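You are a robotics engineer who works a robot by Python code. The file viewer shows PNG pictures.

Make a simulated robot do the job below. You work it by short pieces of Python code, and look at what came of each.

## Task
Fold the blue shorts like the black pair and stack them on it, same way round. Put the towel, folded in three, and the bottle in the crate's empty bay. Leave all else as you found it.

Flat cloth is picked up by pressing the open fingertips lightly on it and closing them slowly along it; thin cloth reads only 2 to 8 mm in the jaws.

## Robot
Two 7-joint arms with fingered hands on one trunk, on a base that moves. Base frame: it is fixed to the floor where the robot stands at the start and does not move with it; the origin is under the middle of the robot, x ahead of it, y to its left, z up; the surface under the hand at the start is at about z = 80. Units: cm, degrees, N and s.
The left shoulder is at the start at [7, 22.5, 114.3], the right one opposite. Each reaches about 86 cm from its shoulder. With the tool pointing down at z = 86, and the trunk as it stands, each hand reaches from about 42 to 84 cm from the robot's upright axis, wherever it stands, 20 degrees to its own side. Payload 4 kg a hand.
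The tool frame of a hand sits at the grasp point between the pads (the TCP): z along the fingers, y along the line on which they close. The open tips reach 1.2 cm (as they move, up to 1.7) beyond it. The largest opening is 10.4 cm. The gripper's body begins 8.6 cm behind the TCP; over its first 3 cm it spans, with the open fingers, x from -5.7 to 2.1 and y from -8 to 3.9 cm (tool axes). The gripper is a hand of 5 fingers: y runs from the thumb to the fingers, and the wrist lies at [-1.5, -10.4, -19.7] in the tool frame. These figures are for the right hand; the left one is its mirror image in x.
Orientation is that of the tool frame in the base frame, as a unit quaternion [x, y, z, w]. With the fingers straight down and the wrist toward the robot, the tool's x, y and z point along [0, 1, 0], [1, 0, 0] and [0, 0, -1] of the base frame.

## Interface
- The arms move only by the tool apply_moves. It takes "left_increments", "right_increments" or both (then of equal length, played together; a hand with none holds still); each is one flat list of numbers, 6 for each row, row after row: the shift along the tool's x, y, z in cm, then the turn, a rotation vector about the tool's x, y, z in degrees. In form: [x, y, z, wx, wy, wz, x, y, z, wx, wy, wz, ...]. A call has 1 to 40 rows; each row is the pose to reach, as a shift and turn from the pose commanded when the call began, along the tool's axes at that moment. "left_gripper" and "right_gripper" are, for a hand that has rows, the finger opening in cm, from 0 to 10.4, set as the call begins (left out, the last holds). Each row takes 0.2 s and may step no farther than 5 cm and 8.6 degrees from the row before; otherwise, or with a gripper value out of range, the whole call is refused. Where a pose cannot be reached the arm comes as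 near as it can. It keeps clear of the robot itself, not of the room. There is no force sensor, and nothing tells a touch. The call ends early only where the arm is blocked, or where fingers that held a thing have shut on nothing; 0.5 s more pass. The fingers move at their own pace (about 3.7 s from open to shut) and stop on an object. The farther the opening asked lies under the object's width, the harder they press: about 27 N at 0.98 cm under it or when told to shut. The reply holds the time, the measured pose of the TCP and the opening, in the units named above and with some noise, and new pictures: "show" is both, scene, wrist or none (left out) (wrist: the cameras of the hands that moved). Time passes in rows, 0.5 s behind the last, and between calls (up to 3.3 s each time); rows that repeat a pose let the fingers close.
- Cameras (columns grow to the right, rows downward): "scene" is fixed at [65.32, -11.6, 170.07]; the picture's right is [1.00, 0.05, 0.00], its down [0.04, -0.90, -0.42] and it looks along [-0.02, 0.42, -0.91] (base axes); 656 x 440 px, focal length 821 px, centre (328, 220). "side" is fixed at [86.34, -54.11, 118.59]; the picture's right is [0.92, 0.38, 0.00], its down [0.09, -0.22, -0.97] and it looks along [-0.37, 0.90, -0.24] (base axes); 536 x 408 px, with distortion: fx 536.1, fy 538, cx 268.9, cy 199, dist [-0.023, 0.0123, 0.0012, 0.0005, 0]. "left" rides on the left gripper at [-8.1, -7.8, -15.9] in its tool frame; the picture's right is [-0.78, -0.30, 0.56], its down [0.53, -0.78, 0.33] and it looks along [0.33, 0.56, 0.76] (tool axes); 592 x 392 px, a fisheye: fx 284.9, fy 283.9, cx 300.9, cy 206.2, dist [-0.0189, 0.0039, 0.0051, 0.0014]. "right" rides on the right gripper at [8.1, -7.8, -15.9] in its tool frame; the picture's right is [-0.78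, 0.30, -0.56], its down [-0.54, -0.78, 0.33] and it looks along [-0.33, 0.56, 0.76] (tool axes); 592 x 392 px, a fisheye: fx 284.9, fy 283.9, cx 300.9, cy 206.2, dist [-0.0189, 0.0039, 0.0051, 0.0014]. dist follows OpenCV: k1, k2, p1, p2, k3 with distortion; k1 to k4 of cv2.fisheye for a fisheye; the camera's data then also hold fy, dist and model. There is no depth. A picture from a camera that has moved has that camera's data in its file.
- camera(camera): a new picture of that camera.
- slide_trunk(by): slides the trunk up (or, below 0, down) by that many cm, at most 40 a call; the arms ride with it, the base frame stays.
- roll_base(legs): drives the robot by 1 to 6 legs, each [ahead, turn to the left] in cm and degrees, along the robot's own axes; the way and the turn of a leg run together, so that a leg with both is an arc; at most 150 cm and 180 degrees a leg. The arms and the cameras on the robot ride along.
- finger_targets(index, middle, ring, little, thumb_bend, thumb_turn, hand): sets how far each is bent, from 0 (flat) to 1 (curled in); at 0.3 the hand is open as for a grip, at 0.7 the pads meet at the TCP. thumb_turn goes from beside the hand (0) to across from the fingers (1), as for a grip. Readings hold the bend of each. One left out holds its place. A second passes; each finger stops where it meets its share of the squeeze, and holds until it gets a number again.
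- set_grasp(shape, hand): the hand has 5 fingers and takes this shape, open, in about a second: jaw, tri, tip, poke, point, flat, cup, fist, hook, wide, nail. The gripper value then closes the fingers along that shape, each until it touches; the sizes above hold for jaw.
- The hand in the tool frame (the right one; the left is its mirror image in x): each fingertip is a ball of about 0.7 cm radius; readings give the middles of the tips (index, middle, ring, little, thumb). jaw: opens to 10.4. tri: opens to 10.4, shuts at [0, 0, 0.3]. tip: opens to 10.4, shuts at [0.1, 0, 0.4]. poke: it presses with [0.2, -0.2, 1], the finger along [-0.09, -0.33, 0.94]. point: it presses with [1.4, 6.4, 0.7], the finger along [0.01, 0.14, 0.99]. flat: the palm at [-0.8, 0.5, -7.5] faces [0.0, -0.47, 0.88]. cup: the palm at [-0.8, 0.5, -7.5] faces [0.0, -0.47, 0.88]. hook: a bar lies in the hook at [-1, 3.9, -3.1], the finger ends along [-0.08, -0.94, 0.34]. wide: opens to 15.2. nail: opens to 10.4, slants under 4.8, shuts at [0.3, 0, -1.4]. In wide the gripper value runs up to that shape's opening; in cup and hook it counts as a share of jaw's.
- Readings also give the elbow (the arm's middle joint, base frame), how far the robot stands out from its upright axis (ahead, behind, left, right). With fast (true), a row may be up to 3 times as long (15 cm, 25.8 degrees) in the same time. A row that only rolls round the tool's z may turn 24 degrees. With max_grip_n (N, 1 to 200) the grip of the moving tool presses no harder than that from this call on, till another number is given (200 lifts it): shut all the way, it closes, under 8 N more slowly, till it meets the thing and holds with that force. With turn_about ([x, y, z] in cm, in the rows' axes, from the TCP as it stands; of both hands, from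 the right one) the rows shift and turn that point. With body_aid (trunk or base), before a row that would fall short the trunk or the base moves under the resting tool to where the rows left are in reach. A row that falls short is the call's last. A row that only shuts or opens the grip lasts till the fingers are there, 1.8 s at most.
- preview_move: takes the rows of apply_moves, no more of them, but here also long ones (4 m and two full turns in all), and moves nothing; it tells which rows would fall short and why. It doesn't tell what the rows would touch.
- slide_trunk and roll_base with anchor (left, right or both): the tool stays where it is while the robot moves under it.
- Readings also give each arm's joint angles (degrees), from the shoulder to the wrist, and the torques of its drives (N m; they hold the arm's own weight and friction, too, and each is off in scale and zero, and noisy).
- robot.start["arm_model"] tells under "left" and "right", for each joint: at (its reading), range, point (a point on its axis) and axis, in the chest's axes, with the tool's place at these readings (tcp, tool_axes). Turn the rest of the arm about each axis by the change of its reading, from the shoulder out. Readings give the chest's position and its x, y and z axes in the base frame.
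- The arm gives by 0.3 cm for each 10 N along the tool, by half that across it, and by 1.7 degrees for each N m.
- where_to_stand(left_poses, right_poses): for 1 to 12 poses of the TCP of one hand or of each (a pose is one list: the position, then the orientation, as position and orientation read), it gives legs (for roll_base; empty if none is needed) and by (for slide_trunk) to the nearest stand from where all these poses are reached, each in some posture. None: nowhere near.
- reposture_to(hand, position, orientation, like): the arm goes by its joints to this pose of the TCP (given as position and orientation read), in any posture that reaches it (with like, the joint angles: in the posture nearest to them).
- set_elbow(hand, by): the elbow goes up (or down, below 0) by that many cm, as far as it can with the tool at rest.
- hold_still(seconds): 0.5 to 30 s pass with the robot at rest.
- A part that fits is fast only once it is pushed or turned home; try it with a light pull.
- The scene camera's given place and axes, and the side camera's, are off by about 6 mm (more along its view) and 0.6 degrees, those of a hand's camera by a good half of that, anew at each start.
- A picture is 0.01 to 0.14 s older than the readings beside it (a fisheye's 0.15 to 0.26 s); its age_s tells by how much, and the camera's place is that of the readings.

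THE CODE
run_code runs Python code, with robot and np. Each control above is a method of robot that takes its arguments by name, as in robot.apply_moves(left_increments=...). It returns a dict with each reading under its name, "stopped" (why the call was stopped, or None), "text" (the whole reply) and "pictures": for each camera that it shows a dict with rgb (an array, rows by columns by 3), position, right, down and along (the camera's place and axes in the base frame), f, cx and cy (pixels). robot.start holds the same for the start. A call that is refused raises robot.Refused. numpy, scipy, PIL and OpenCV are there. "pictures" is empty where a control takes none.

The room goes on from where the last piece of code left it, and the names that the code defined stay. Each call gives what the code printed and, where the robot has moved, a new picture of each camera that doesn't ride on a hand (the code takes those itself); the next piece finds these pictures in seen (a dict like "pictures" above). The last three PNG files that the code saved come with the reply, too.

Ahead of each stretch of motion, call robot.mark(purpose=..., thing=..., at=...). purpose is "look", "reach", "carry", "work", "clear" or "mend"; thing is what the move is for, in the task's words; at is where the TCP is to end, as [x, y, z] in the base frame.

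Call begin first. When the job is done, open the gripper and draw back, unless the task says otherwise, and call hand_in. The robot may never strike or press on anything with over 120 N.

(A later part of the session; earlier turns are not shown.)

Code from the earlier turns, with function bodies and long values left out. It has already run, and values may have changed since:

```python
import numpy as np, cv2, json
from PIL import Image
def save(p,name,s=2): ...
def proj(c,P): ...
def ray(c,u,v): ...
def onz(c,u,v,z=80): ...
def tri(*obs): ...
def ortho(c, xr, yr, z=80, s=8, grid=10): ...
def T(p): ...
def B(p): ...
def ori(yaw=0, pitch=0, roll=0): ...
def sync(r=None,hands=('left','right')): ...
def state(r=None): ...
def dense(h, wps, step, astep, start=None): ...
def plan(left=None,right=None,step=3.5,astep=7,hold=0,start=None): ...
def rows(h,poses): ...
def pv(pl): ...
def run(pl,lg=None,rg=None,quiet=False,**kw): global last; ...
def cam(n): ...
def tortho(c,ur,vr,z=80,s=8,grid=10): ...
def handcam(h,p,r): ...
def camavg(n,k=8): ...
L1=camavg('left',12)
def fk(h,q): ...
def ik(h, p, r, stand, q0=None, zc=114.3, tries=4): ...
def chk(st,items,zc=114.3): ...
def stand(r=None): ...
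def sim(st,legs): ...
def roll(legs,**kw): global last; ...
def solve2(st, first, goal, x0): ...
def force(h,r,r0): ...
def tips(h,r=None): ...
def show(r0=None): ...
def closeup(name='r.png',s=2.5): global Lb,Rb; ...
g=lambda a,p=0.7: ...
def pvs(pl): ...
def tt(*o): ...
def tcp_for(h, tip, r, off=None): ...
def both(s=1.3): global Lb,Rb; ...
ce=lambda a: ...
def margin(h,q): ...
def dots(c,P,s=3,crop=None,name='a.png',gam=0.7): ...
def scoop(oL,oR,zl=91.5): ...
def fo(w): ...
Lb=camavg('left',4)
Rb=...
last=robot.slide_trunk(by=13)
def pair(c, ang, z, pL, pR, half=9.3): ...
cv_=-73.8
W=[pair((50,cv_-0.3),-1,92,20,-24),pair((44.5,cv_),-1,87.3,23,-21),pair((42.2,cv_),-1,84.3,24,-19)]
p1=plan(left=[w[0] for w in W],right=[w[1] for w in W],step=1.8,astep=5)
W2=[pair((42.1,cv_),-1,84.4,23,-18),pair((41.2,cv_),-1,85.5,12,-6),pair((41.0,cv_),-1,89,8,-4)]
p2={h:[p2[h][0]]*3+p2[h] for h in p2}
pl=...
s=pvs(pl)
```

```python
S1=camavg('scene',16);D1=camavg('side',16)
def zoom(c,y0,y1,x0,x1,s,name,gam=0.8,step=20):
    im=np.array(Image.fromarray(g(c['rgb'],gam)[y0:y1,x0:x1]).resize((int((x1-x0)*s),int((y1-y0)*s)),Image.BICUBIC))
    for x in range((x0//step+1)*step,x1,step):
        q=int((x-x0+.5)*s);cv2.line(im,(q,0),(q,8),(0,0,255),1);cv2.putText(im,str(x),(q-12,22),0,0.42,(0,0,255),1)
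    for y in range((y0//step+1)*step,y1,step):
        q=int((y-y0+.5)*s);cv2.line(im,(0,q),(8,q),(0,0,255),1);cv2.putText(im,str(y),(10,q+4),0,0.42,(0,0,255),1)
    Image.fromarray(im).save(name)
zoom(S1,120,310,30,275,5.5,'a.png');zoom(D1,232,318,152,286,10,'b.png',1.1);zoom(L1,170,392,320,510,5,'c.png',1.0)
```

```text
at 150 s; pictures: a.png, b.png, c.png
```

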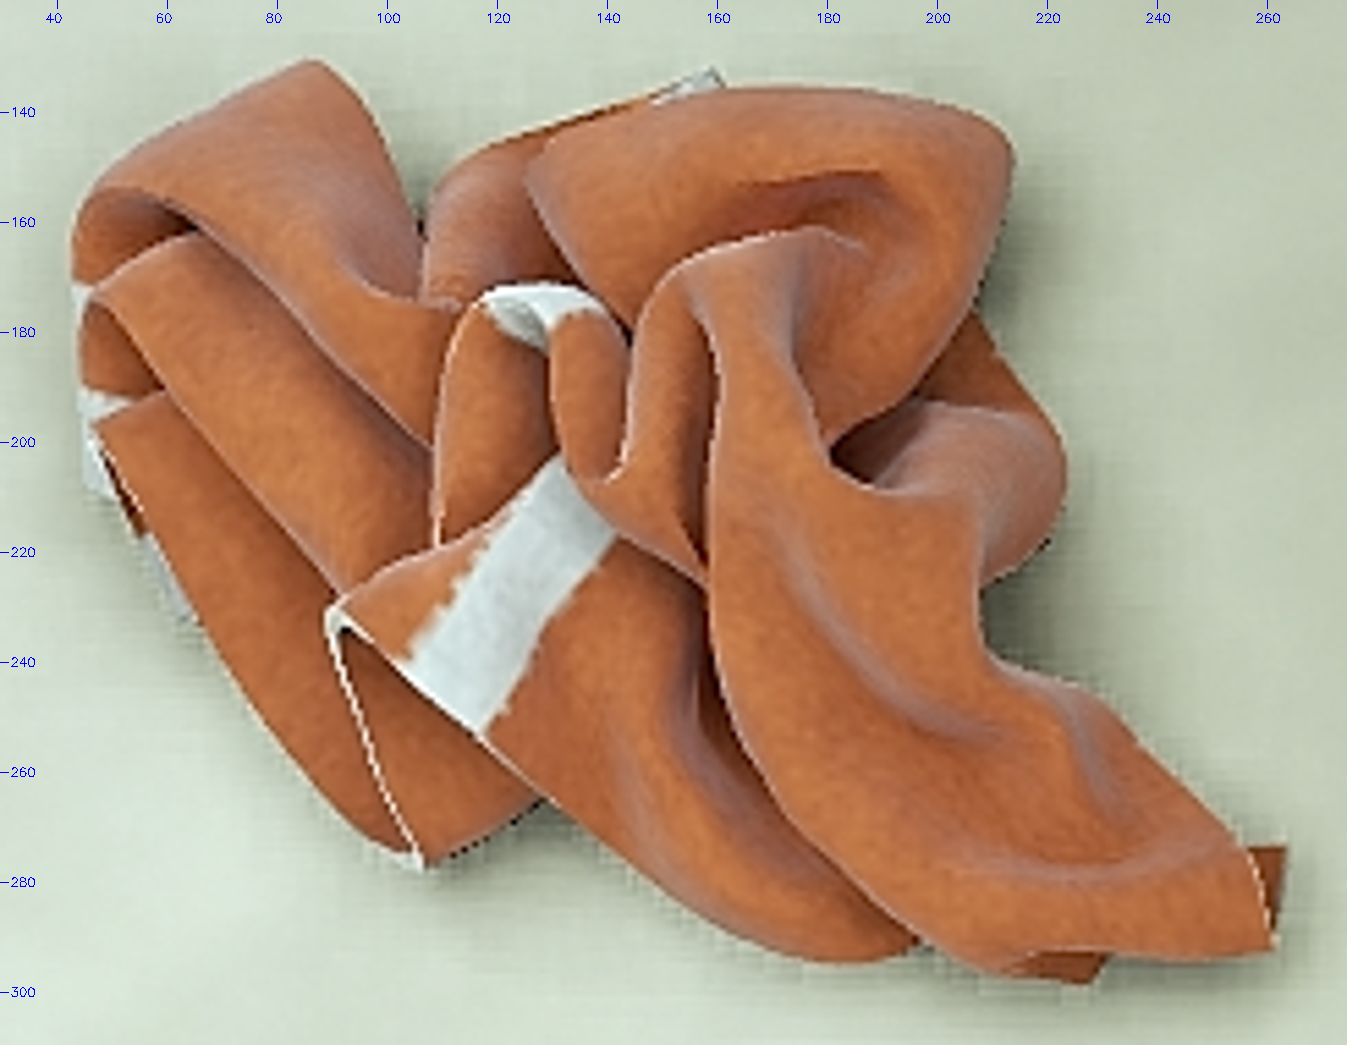

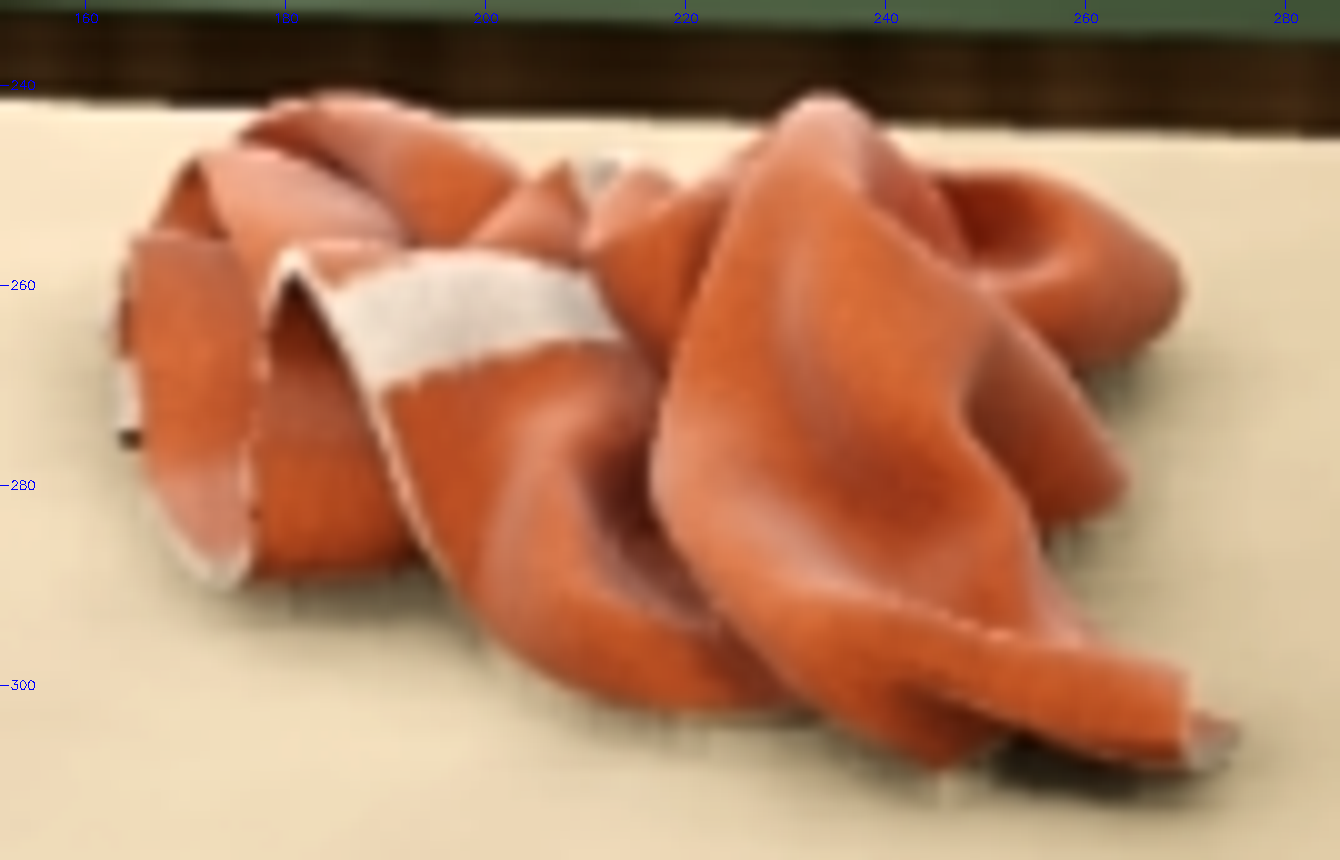

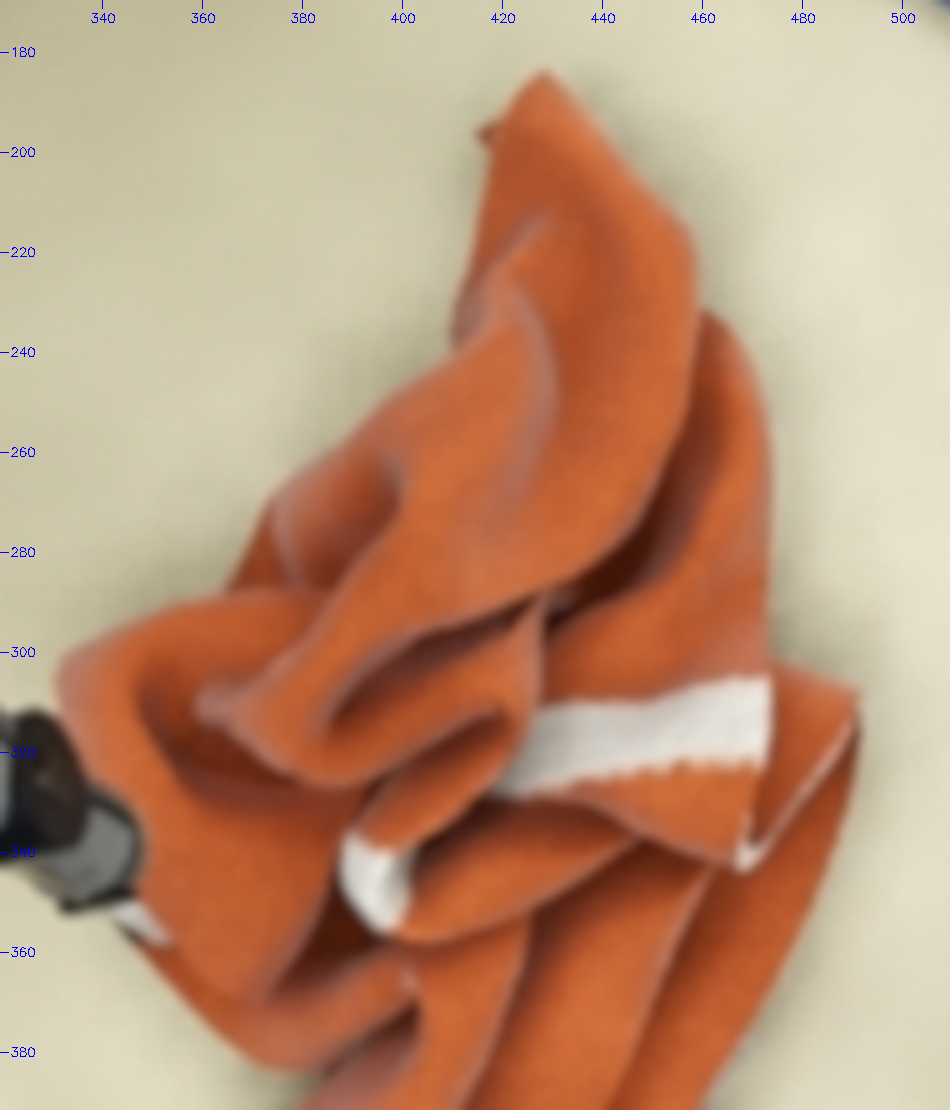

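```python
print('tip B',tt((S1,263,274),(D1,275.5,305)),'B fold',tt((S1,261,292),(D1,270,307)),'A',tt((S1,228,298),(D1,246,308)))
print('ridge',tt((S1,90,231),(D1,181,257)),'valley',tt((S1,106,277),(D1,175,290)),'top',tt((S1,178,162),(D1,234,241)))
robot.mark(purpose='reach',thing='towel',at=B((60,5,82)).tolist())
Lg=solve2(stand(),[[0,76]],np.array([-9,8,0]),[85,0,5,-93])
roll(Lg);both(1.4)
```

```text
tip B (array([60.1,  6. , 80.2]), [0.17, 0.17]) B fold (array([59.4,  3.6, 81. ]), [0.17, 0.17]) A (array([55.5,  4. , 80.4]), [0.25, 0.25])
ridge (array([42.1, 13.8, 85.2]), [0.18, 0.18]) valley (array([42.1,  9.9, 80.5]), [0.37, 0.37]) top (array([52.3, 18.9, 87. ]), [1.34, 1.34])
legs [[0.0, 76.0], [87.7, 1.5], [4.0, -94.8]] end [-9.  8.  0.] u range -11.4 -5.2
left T [ 42.23  25.19 107.01] cmdT [ 42.23  25.19 107.01] angerr 0.0 w 5.88 q [102.8, 59.3, -106.6, 114.2, 88.5, -45.7, 8.6] elb [ 17.  58. 131.]
right T [ 36.7   -8.73 108.01] cmdT [ 36.7   -8.73 108.01] angerr 0.0 w 5.92 q [85.2, 61.2, -83.6, 132.5, 60.9, -69.1, 53.2] elb [ 15. -43. 126.]
t 161.8 stopped None base [-10.72, 4.89, 16.7] chest [-10.66, 5.02, 127.26]
stand [-8.9  7.8  0. ]
at 162 s; pictures: scene, side, r.png
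```

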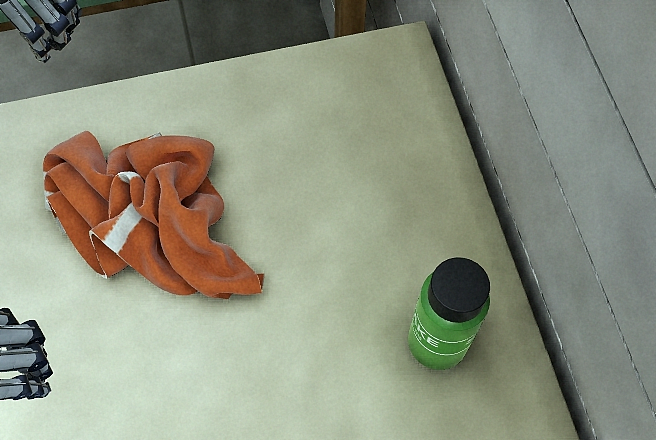

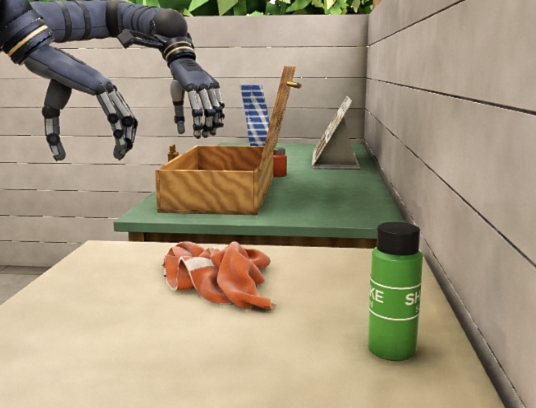

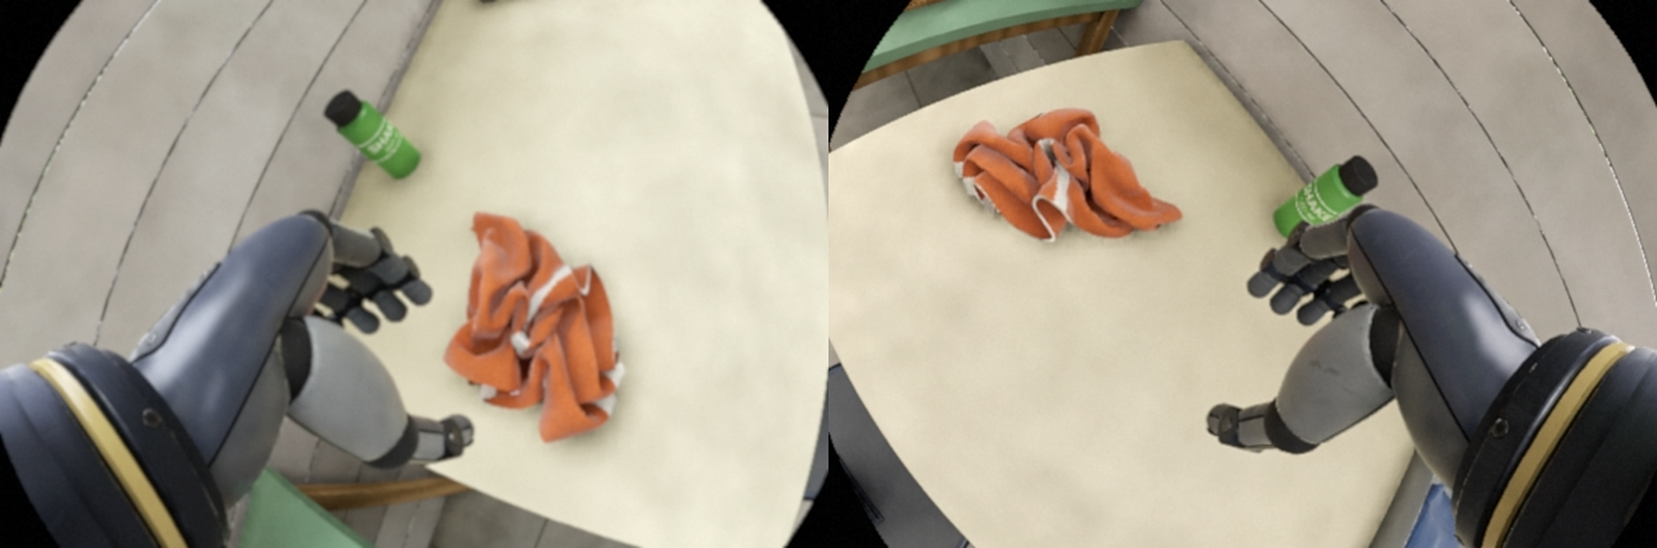

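```python
Rb=camavg('right',16);Lb=camavg('left',16)
zoom(Lb,140,325,305,460,6,'a.png',1.0);zoom(Rb,65,185,75,265,7,'b.png',1.0)
```

```text
at 162 s; pictures: a.png, b.png
```

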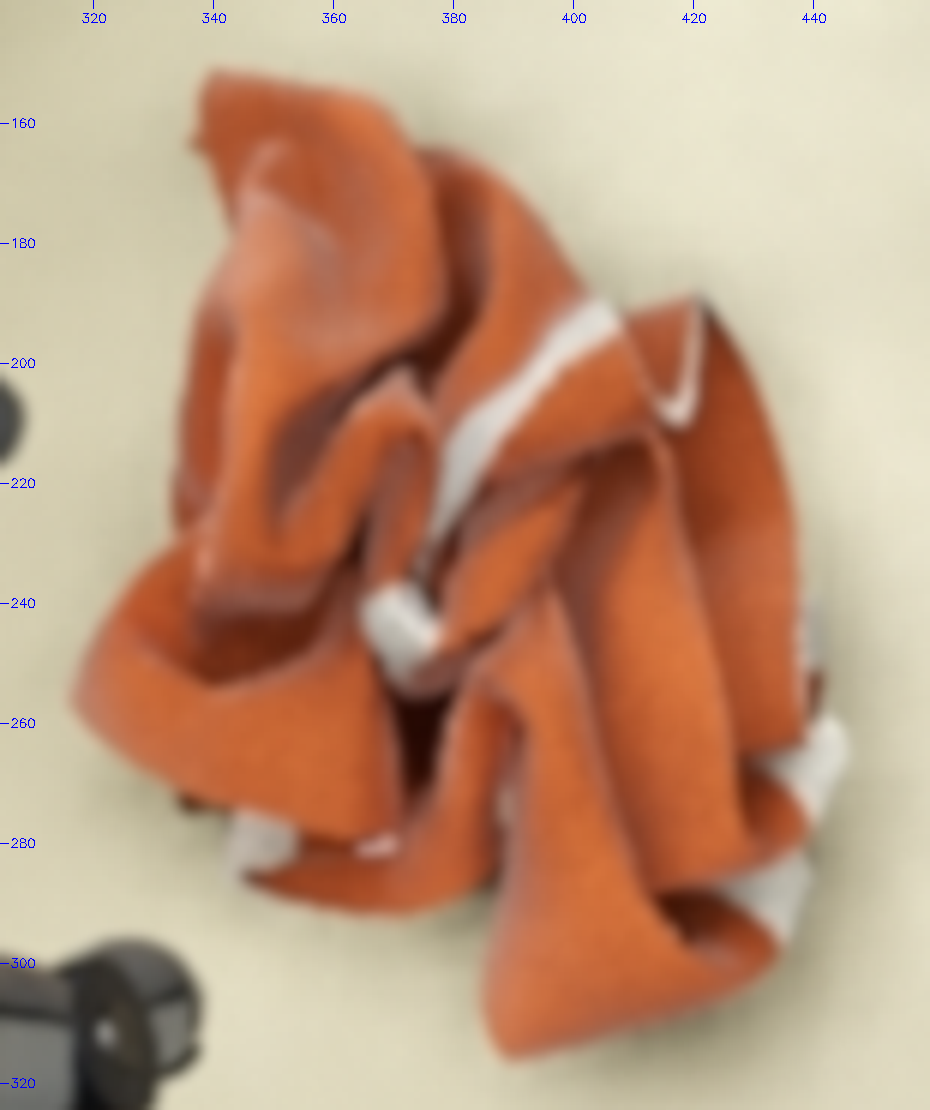

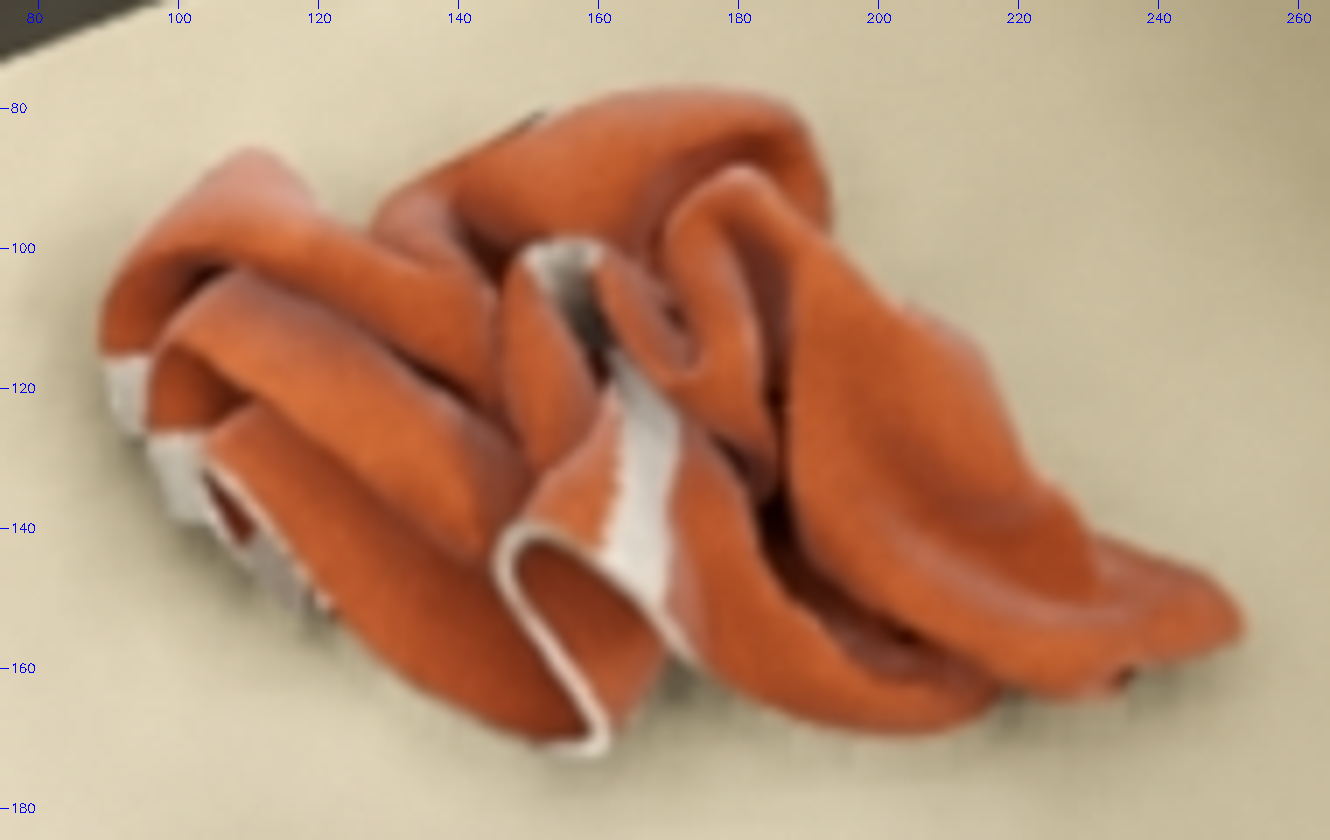

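```python
roll([[4,0]])
oR=ori(68,0)
pl=plan(right=[((52,0,96),ori(55)),((58.3,5.4,86),oR)],step=3.5,astep=7)
s=pvs(pl);print(s)
if 'every row' in s:
    run(pl,rg=6);free=last;show()
    Rb=camavg('right',6);zoom(Rb,150,392,120,420,4,'a.png',0.9)
```

```text
left T [ 46.6   25.15 106.85] cmdT [ 46.6   25.15 106.85] angerr 0.0 w 5.88 q [102.8, 59.3, -106.6, 114.1, 88.6, -45.7, 8.6] elb [ 21.  58. 131.]
right T [ 41.07  -8.76 107.85] cmdT [ 41.07  -8.76 107.85] angerr 0.0 w 5.92 q [85.2, 61.1, -83.6, 132.5, 60.9, -69.1, 53.2] elb [ 20. -43. 126.]
t 163.2 stopped None base [-6.73, 5.86, 16.3] chest [-6.42, 6.24, 127.25]
stand [-4.8  7.5 -0.4]
every row is in reach
left T [ 46.23  25.15 107.06] cmdT [ 46.6   25.15 106.85] angerr 0.3 w 5.88 q [102.8, 59.3, -106.6, 114.2, 88.5, -45.7, 8.7] elb [ 21.  58. 131.]
right T [58.03  5.41 86.24] cmdT [58.3  5.4 86. ] angerr 0.2 w 5.92 q [65.9, 17.1, -85.2, 56.3, 95.4, -44.1, -40.1] elb [ 31. -23. 114.]
t 165.7 stopped None base [-6.75, 5.86, 16.3] chest [-6.84, 6.11, 127.31]
left tips [[48.26, 22.01, 106.68], [49.51, 23.04, 106.68], [50.77, 24.3, 107.05], [52.13, 25.03, 108.26], [43.64, 27.89, 106.79]] bend [0.47, 0.47, 0.47, 0.47, 0.48, 1.0] F 
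right tips [[58.9, 9.04, 85.85], [60.47, 8.4, 85.83], [62.03, 7.92, 86.29], [63.54, 7.55, 87.4], [56.52, 1.87, 85.97]] bend [0.47, 0.47, 0.47, 0.47, 0.48, 1.0] F
at 166 s; pictures: scene, side, a.png
```

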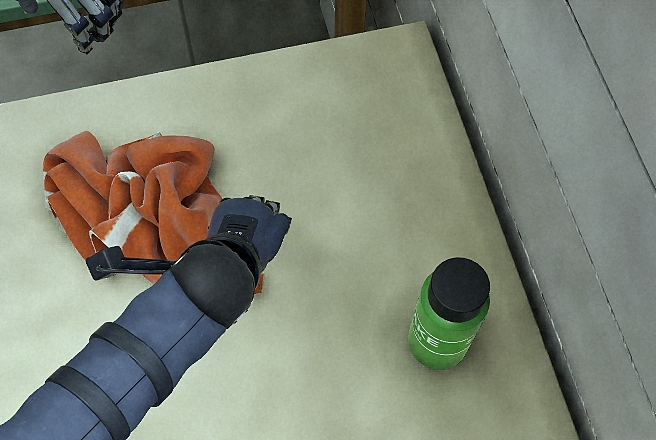

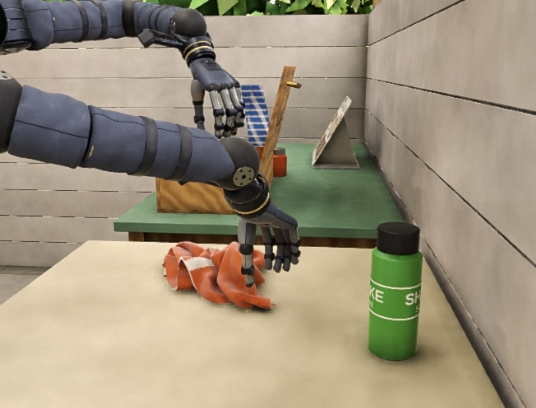

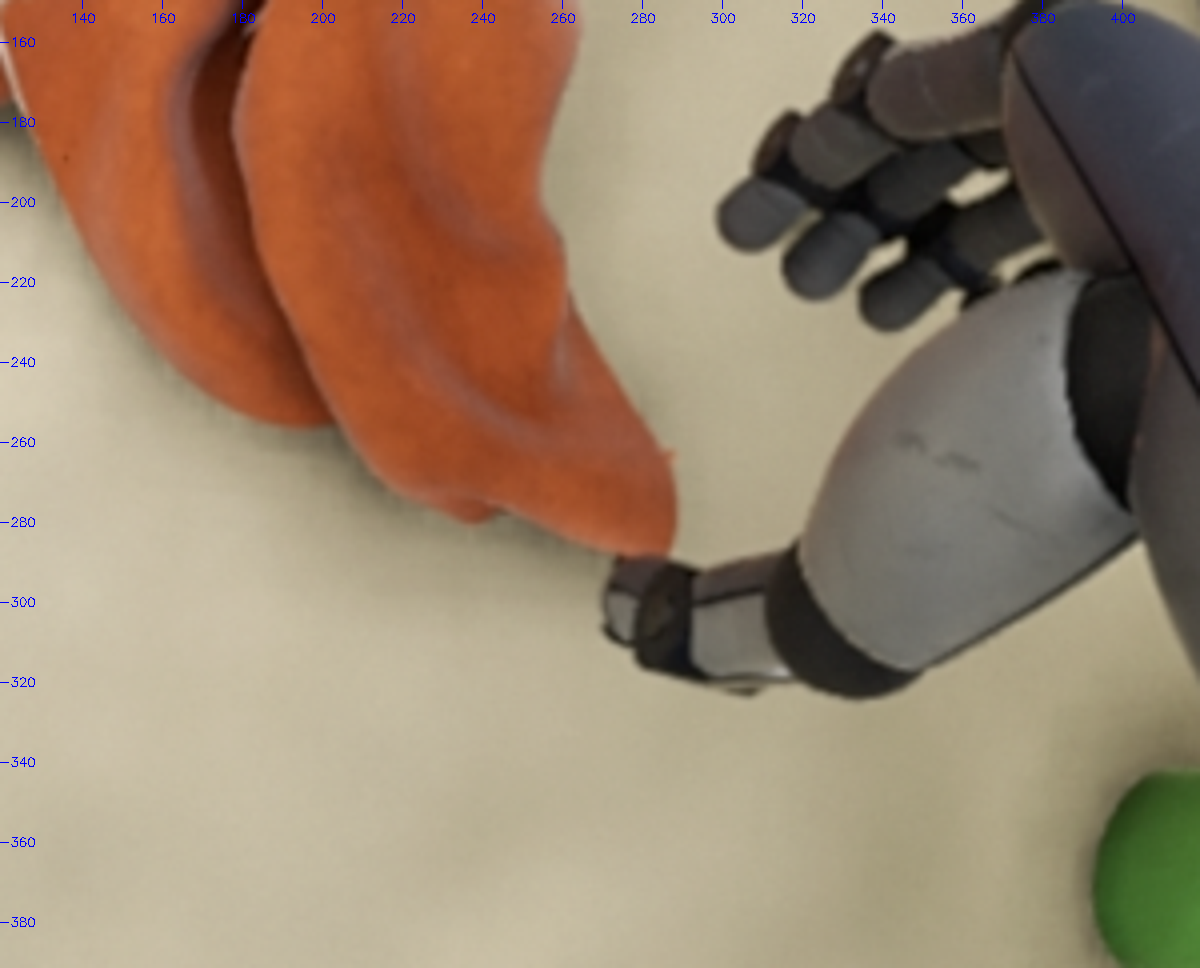

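```python
sync()
print(T(onz(Rb,287,263,80.3)).round(1),T(onz(Rb,288,285,81.2)).round(1),T(onz(Rb,240,279,80.5)).round(1))
run(plan(right=[((58.0,5.2,81.15),oR)],step=1.3),quiet=True)
run(plan(right=[((58.0,5.2,81.15),oR)],hold=11),rg=0,max_grip_n=20);show(free)
Rb=camavg('right',3);zoom(Rb,150,392,120,420,3,'a.png',0.9)
robot.mark(purpose='work',thing='towel, spread it by two corners',at=B((56,-10,96)).tolist())
pl=plan(right=[((58.3,4.5,86),oR),((60,0,96),ori(55))],step=2)
s=pvs(pl);print(s)
if 'every row' in s:
    run(pl);both(1.4)
```

```text
[60.8  6.4 80.3] [60.3  4.2 81.2] [56.2  4.5 80.5]
left T [ 46.23  25.17 107.05] cmdT [ 46.23  25.15 107.06] angerr 0.0 w 5.88 q [102.8, 59.3, -106.6, 114.1, 88.5, -45.7, 8.7] elb [ 21.  58. 131.]
right T [57.99  5.21 81.3 ] cmdT [58.    5.2  81.15] angerr 0.4 w 0.0 q [60.8, 12.9, -82.2, 46.7, 97.3, -42.9, -49.8] elb [ 31. -20. 112.]
t 172.1 stopped None base [-6.75, 5.86, 16.3] chest [-6.83, 6.13, 127.31]
left tips [[48.27, 22.03, 106.67], [49.52, 23.06, 106.67], [50.78, 24.32, 107.04], [52.13, 25.05, 108.25], [43.65, 27.91, 106.78]] bend [0.47, 0.47, 0.47, 0.47, 0.48, 1.0] F [ 0.3 -0.4 -0.4]
right tips [[57.27, 6.2, 80.71], [58.82, 4.94, 80.88], [60.54, 4.13, 81.27], [62.05, 3.84, 82.54], [57.19, 4.32, 80.84]] bend [0.65, 0.71, 0.72, 0.72, 0.7, 1.0] F [2.3 0.3 3. ]
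every row is in reach
left T [ 46.24  25.15 107.04] cmdT [ 46.23  25.15 107.06] angerr 0.2 w 5.88 q [102.8, 59.3, -106.6, 114.1, 88.5, -45.7, 8.7] elb [ 21.  58. 131.]
right T [ 5.999e+01 -3.000e-02  9.603e+01] cmdT [60. -0. 96.] angerr 0.2 w 0.0 q [76.0, 28.1, -86.8, 70.4, 90.2, -46.7, -17.7] elb [ 31. -29. 120.]
t 174.4 stopped None base [-6.75, 5.86, 16.3] chest [-6.81, 6.12, 127.29]
at 174 s; pictures: scene, side, a.png, r.png
```

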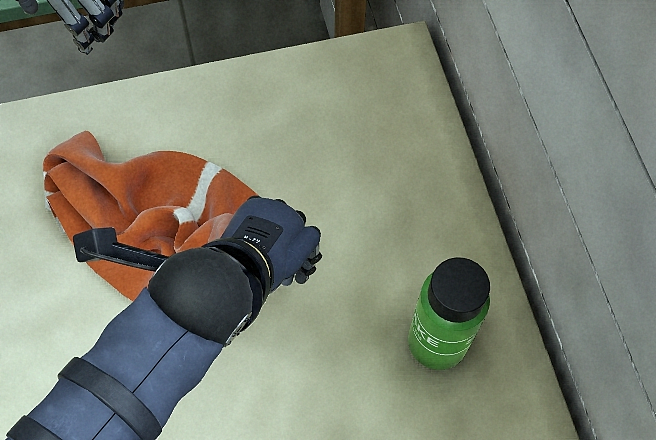

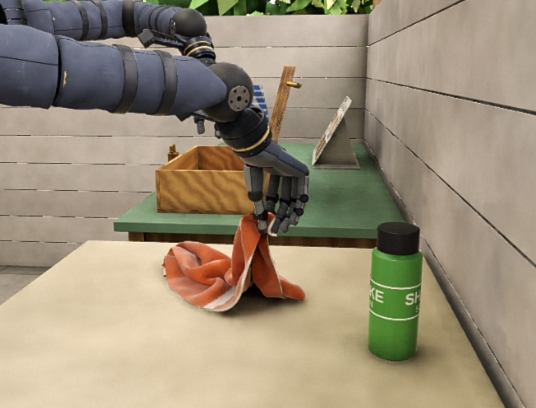

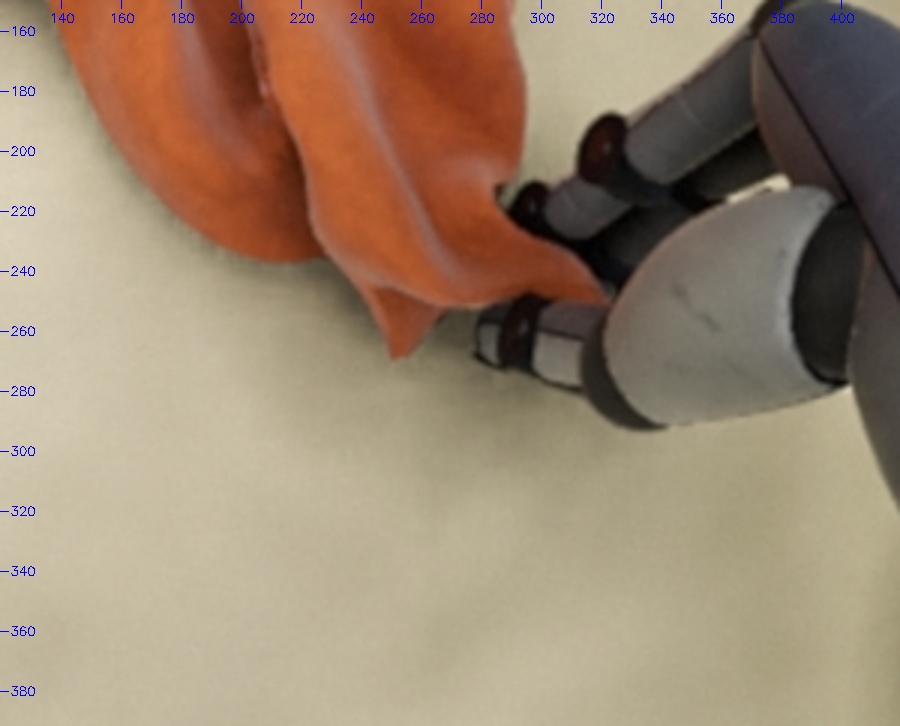

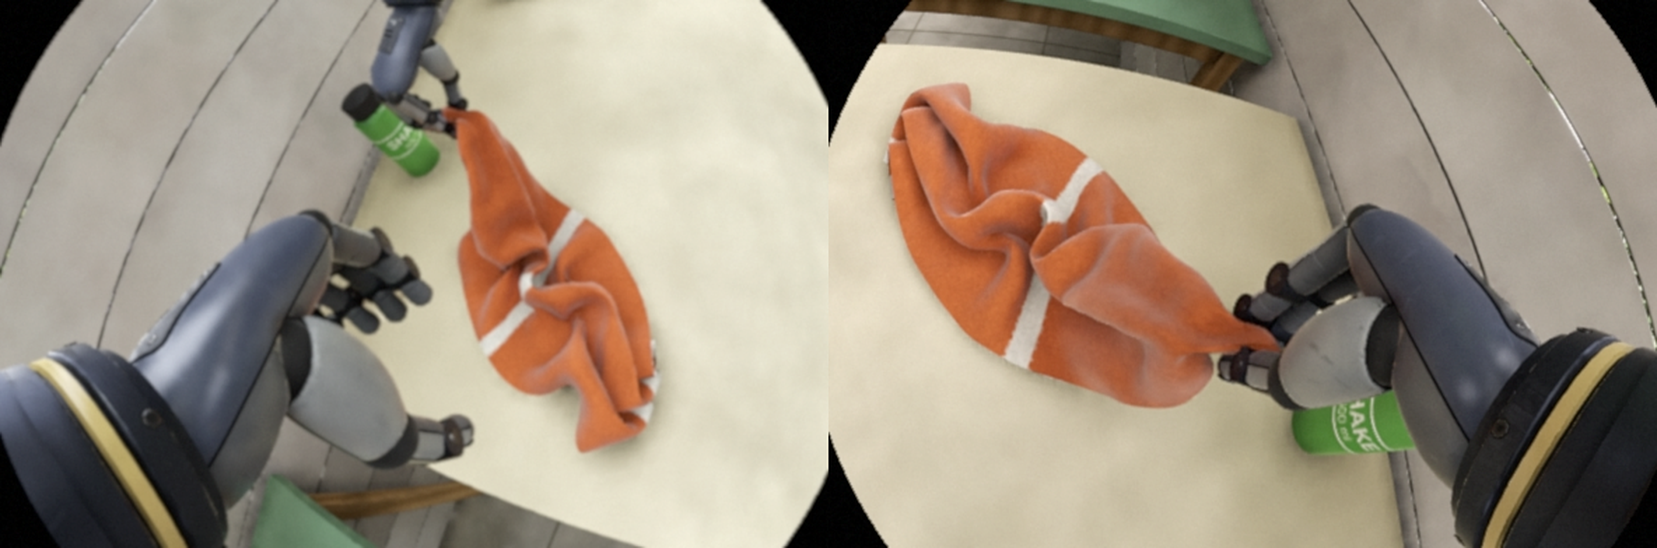

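```python
np.set_printoptions(suppress=True)
Rb=camavg('right',8);Lb=camavg('left',8);Dn=camavg('side',8)
zoom(Dn,190,325,150,330,6.5,'a.png',1.1);zoom(Lb,60,335,290,480,4,'b.png',1.0);zoom(Rb,50,310,30,350,3.6,'c.png',1.0)
```

```text
at 175 s; pictures: a.png, b.png, c.png
```

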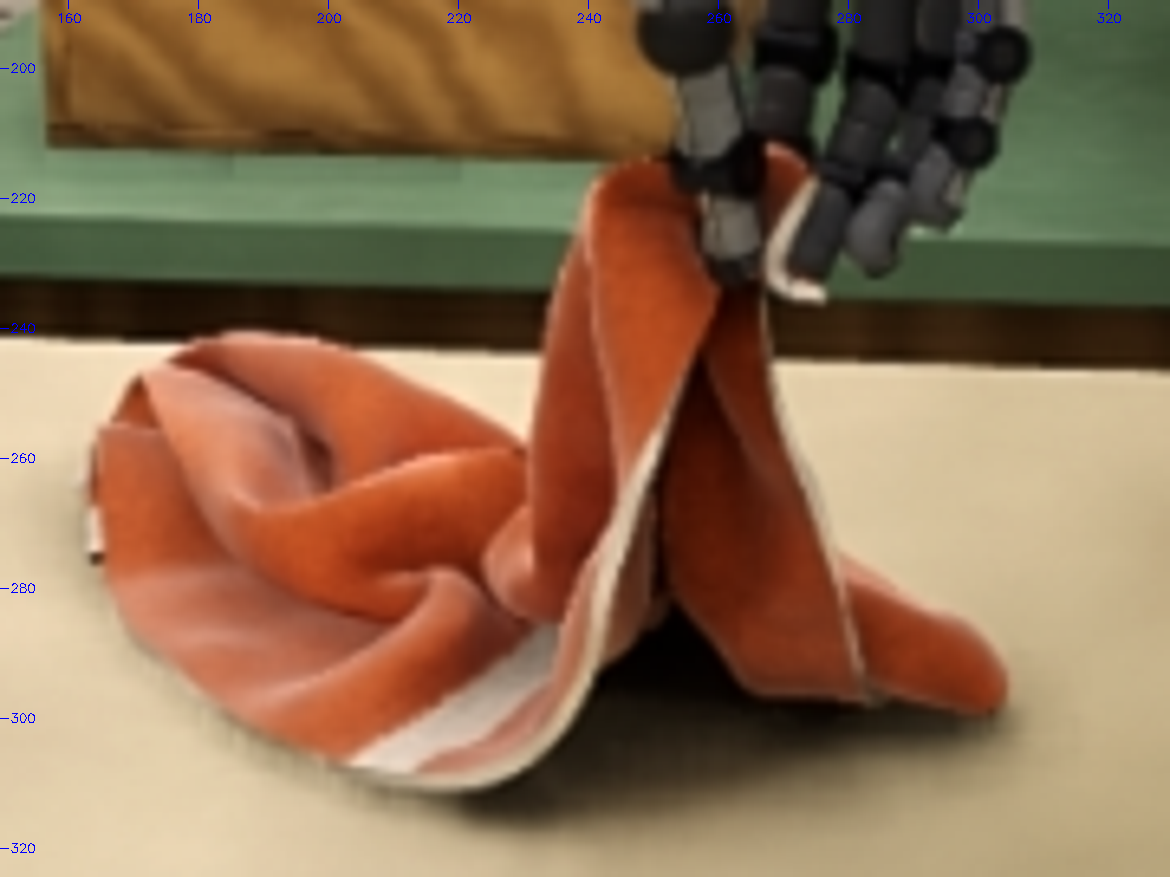

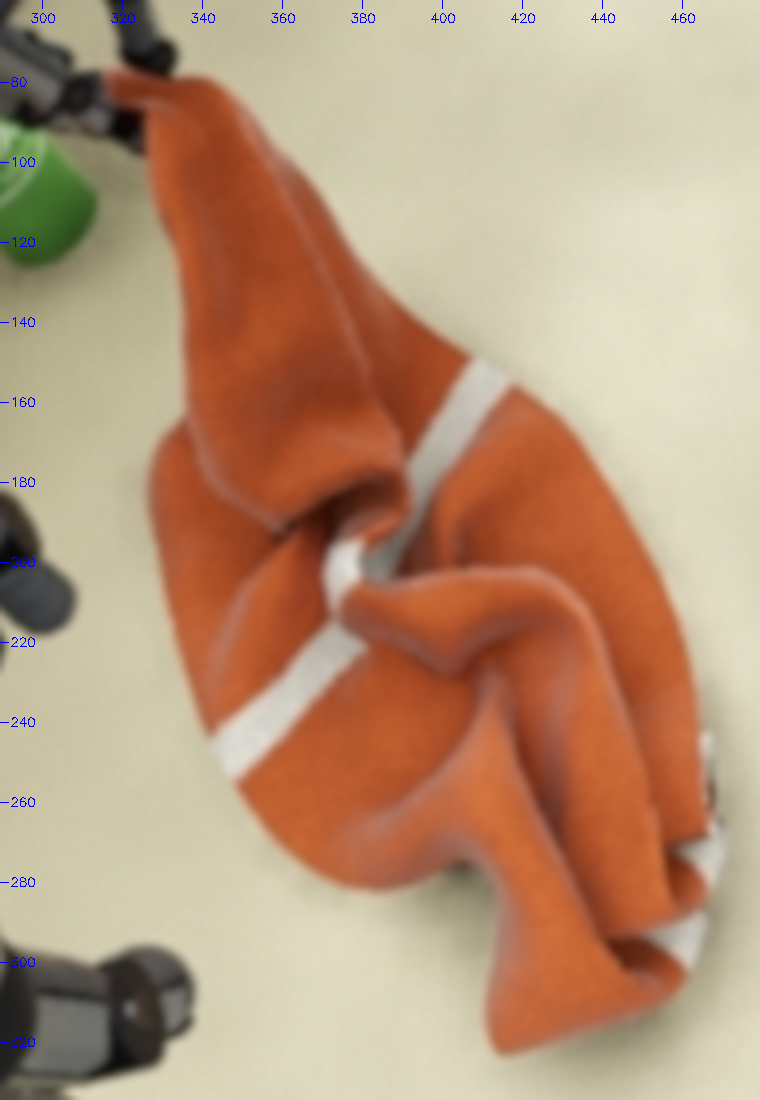

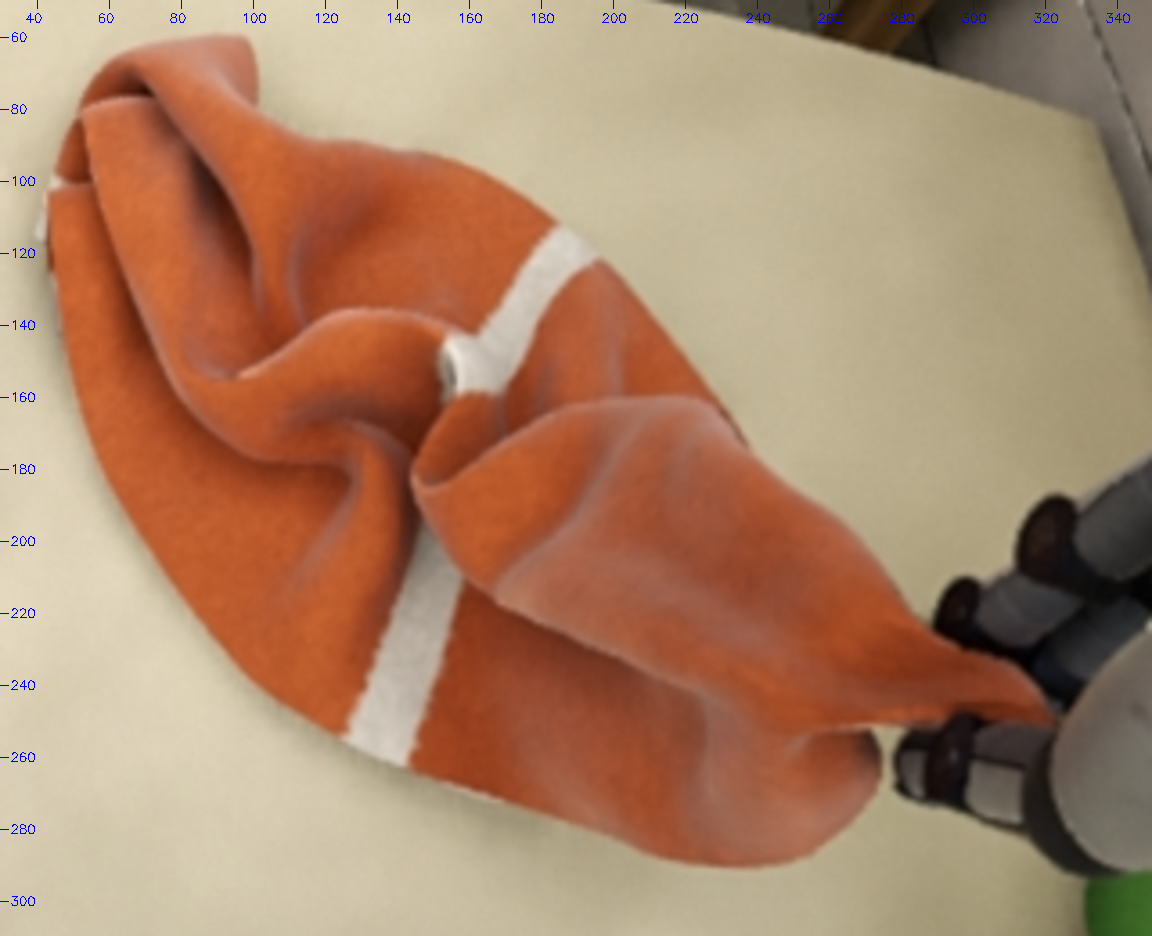

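```python
pl=plan(right=[((57,-4,108),ori(45,10)),((54,-6,123),ori(35,25))],step=3)
s=pvs(pl);print(s)
if 'every row' in s:
    run(pl);both(1.4)
    Dn=camavg('side',6);zoom(Dn,0,340,100,400,3,'a.png',1.0)
```

```text
every row is in reach
left T [ 46.22  25.13 107.06] cmdT [ 46.23  25.15 107.06] angerr 0.0 w 5.88 q [102.8, 59.3, -106.6, 114.1, 88.5, -45.7, 8.6] elb [ 21.  58. 131.]
right T [ 54.01  -6.05 123.07] cmdT [ 54.  -6. 123.] angerr 0.2 w 0.0 q [92.6, 56.4, -76.4, 111.4, 71.9, -46.4, 28.2] elb [ 22. -41. 129.]
t 177.3 stopped None base [-6.75, 5.86, 16.3] chest [-6.82, 6.1, 127.27]
at 178 s; pictures: scene, side, r.png, a.png
```

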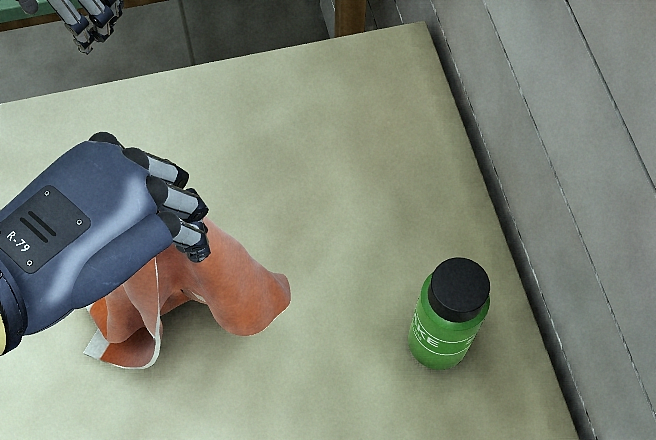

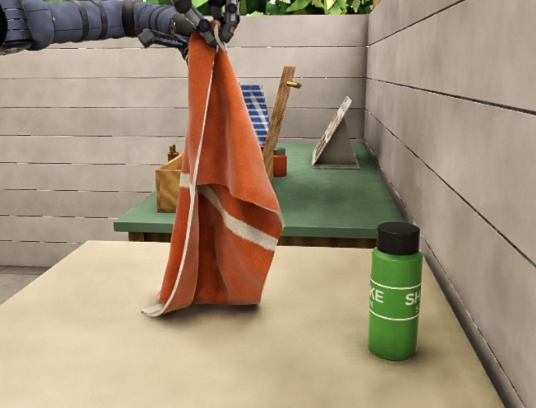

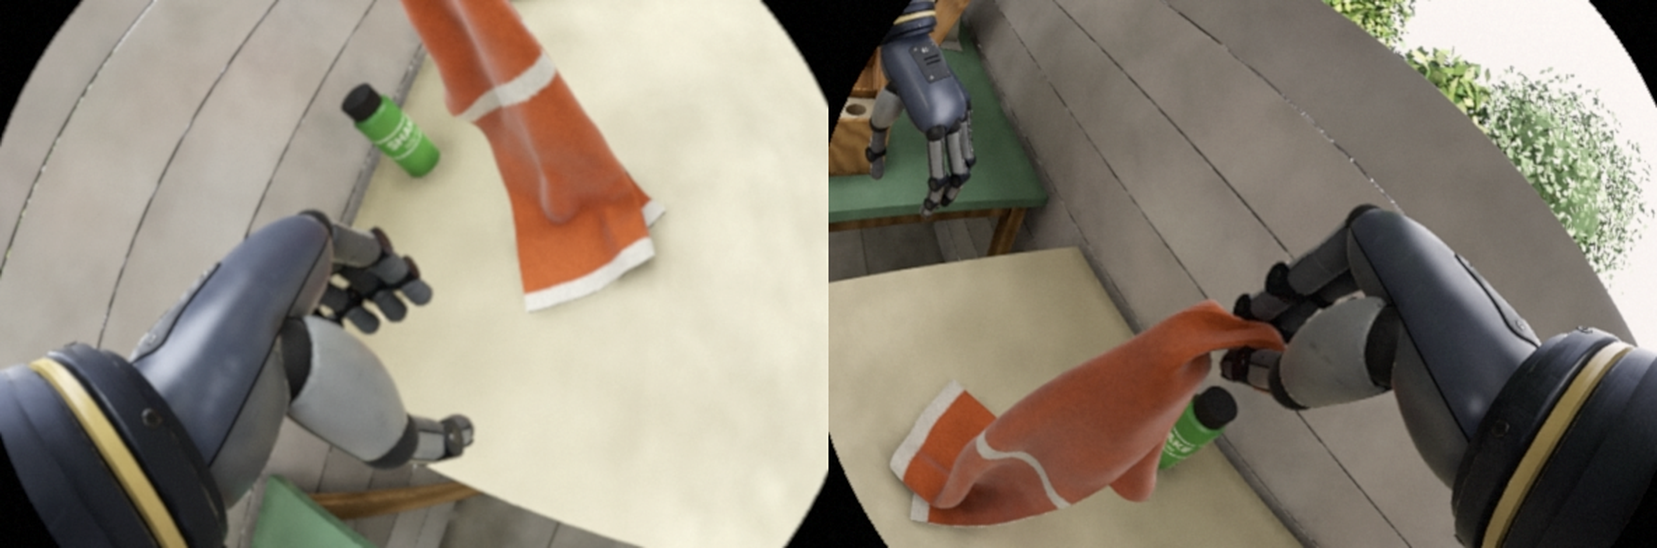

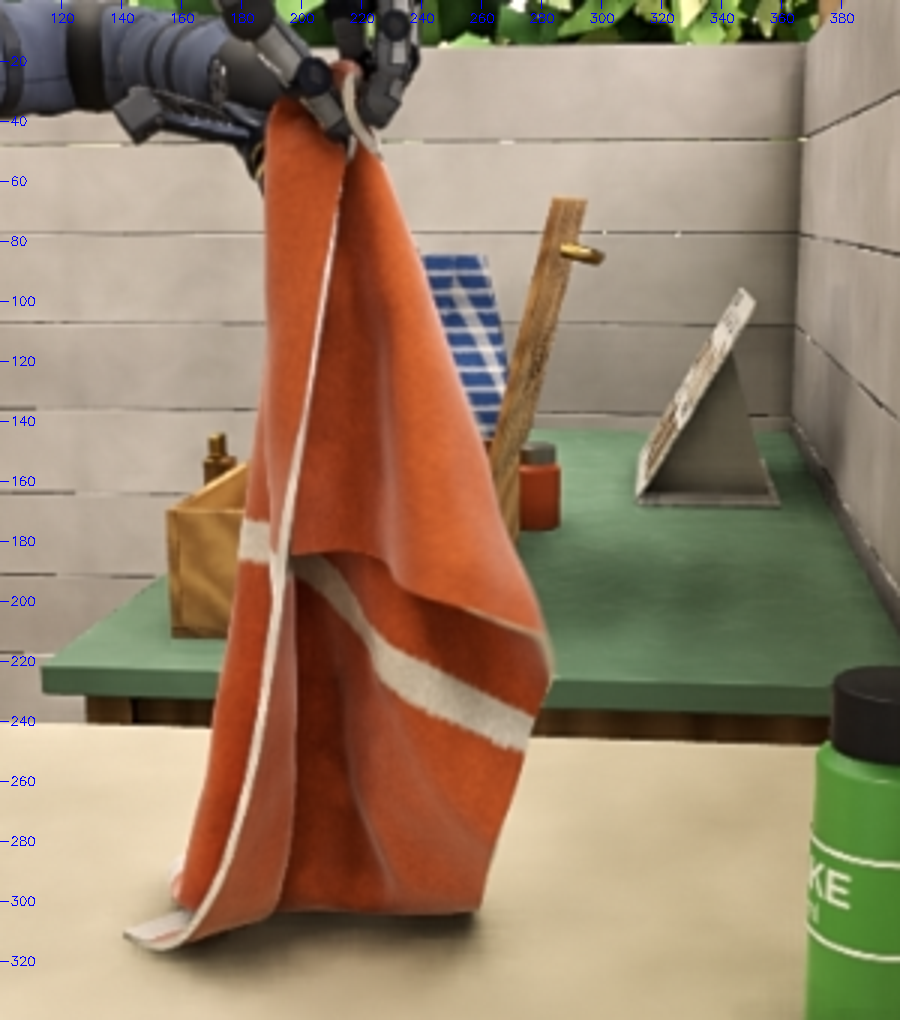

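```python
Sn=camavg('scene',8);Lb=camavg('left',10);Rb=camavg('right',8)
zoom(Sn,290,385,65,215,7,'a.png',0.8,10);zoom(Lb,110,235,355,490,7,'b.png',1.3,10);zoom(Rb,260,392,30,190,6,'c.png',1.0,10)
```

```text
at 181 s; pictures: a.png, b.png, c.png
```

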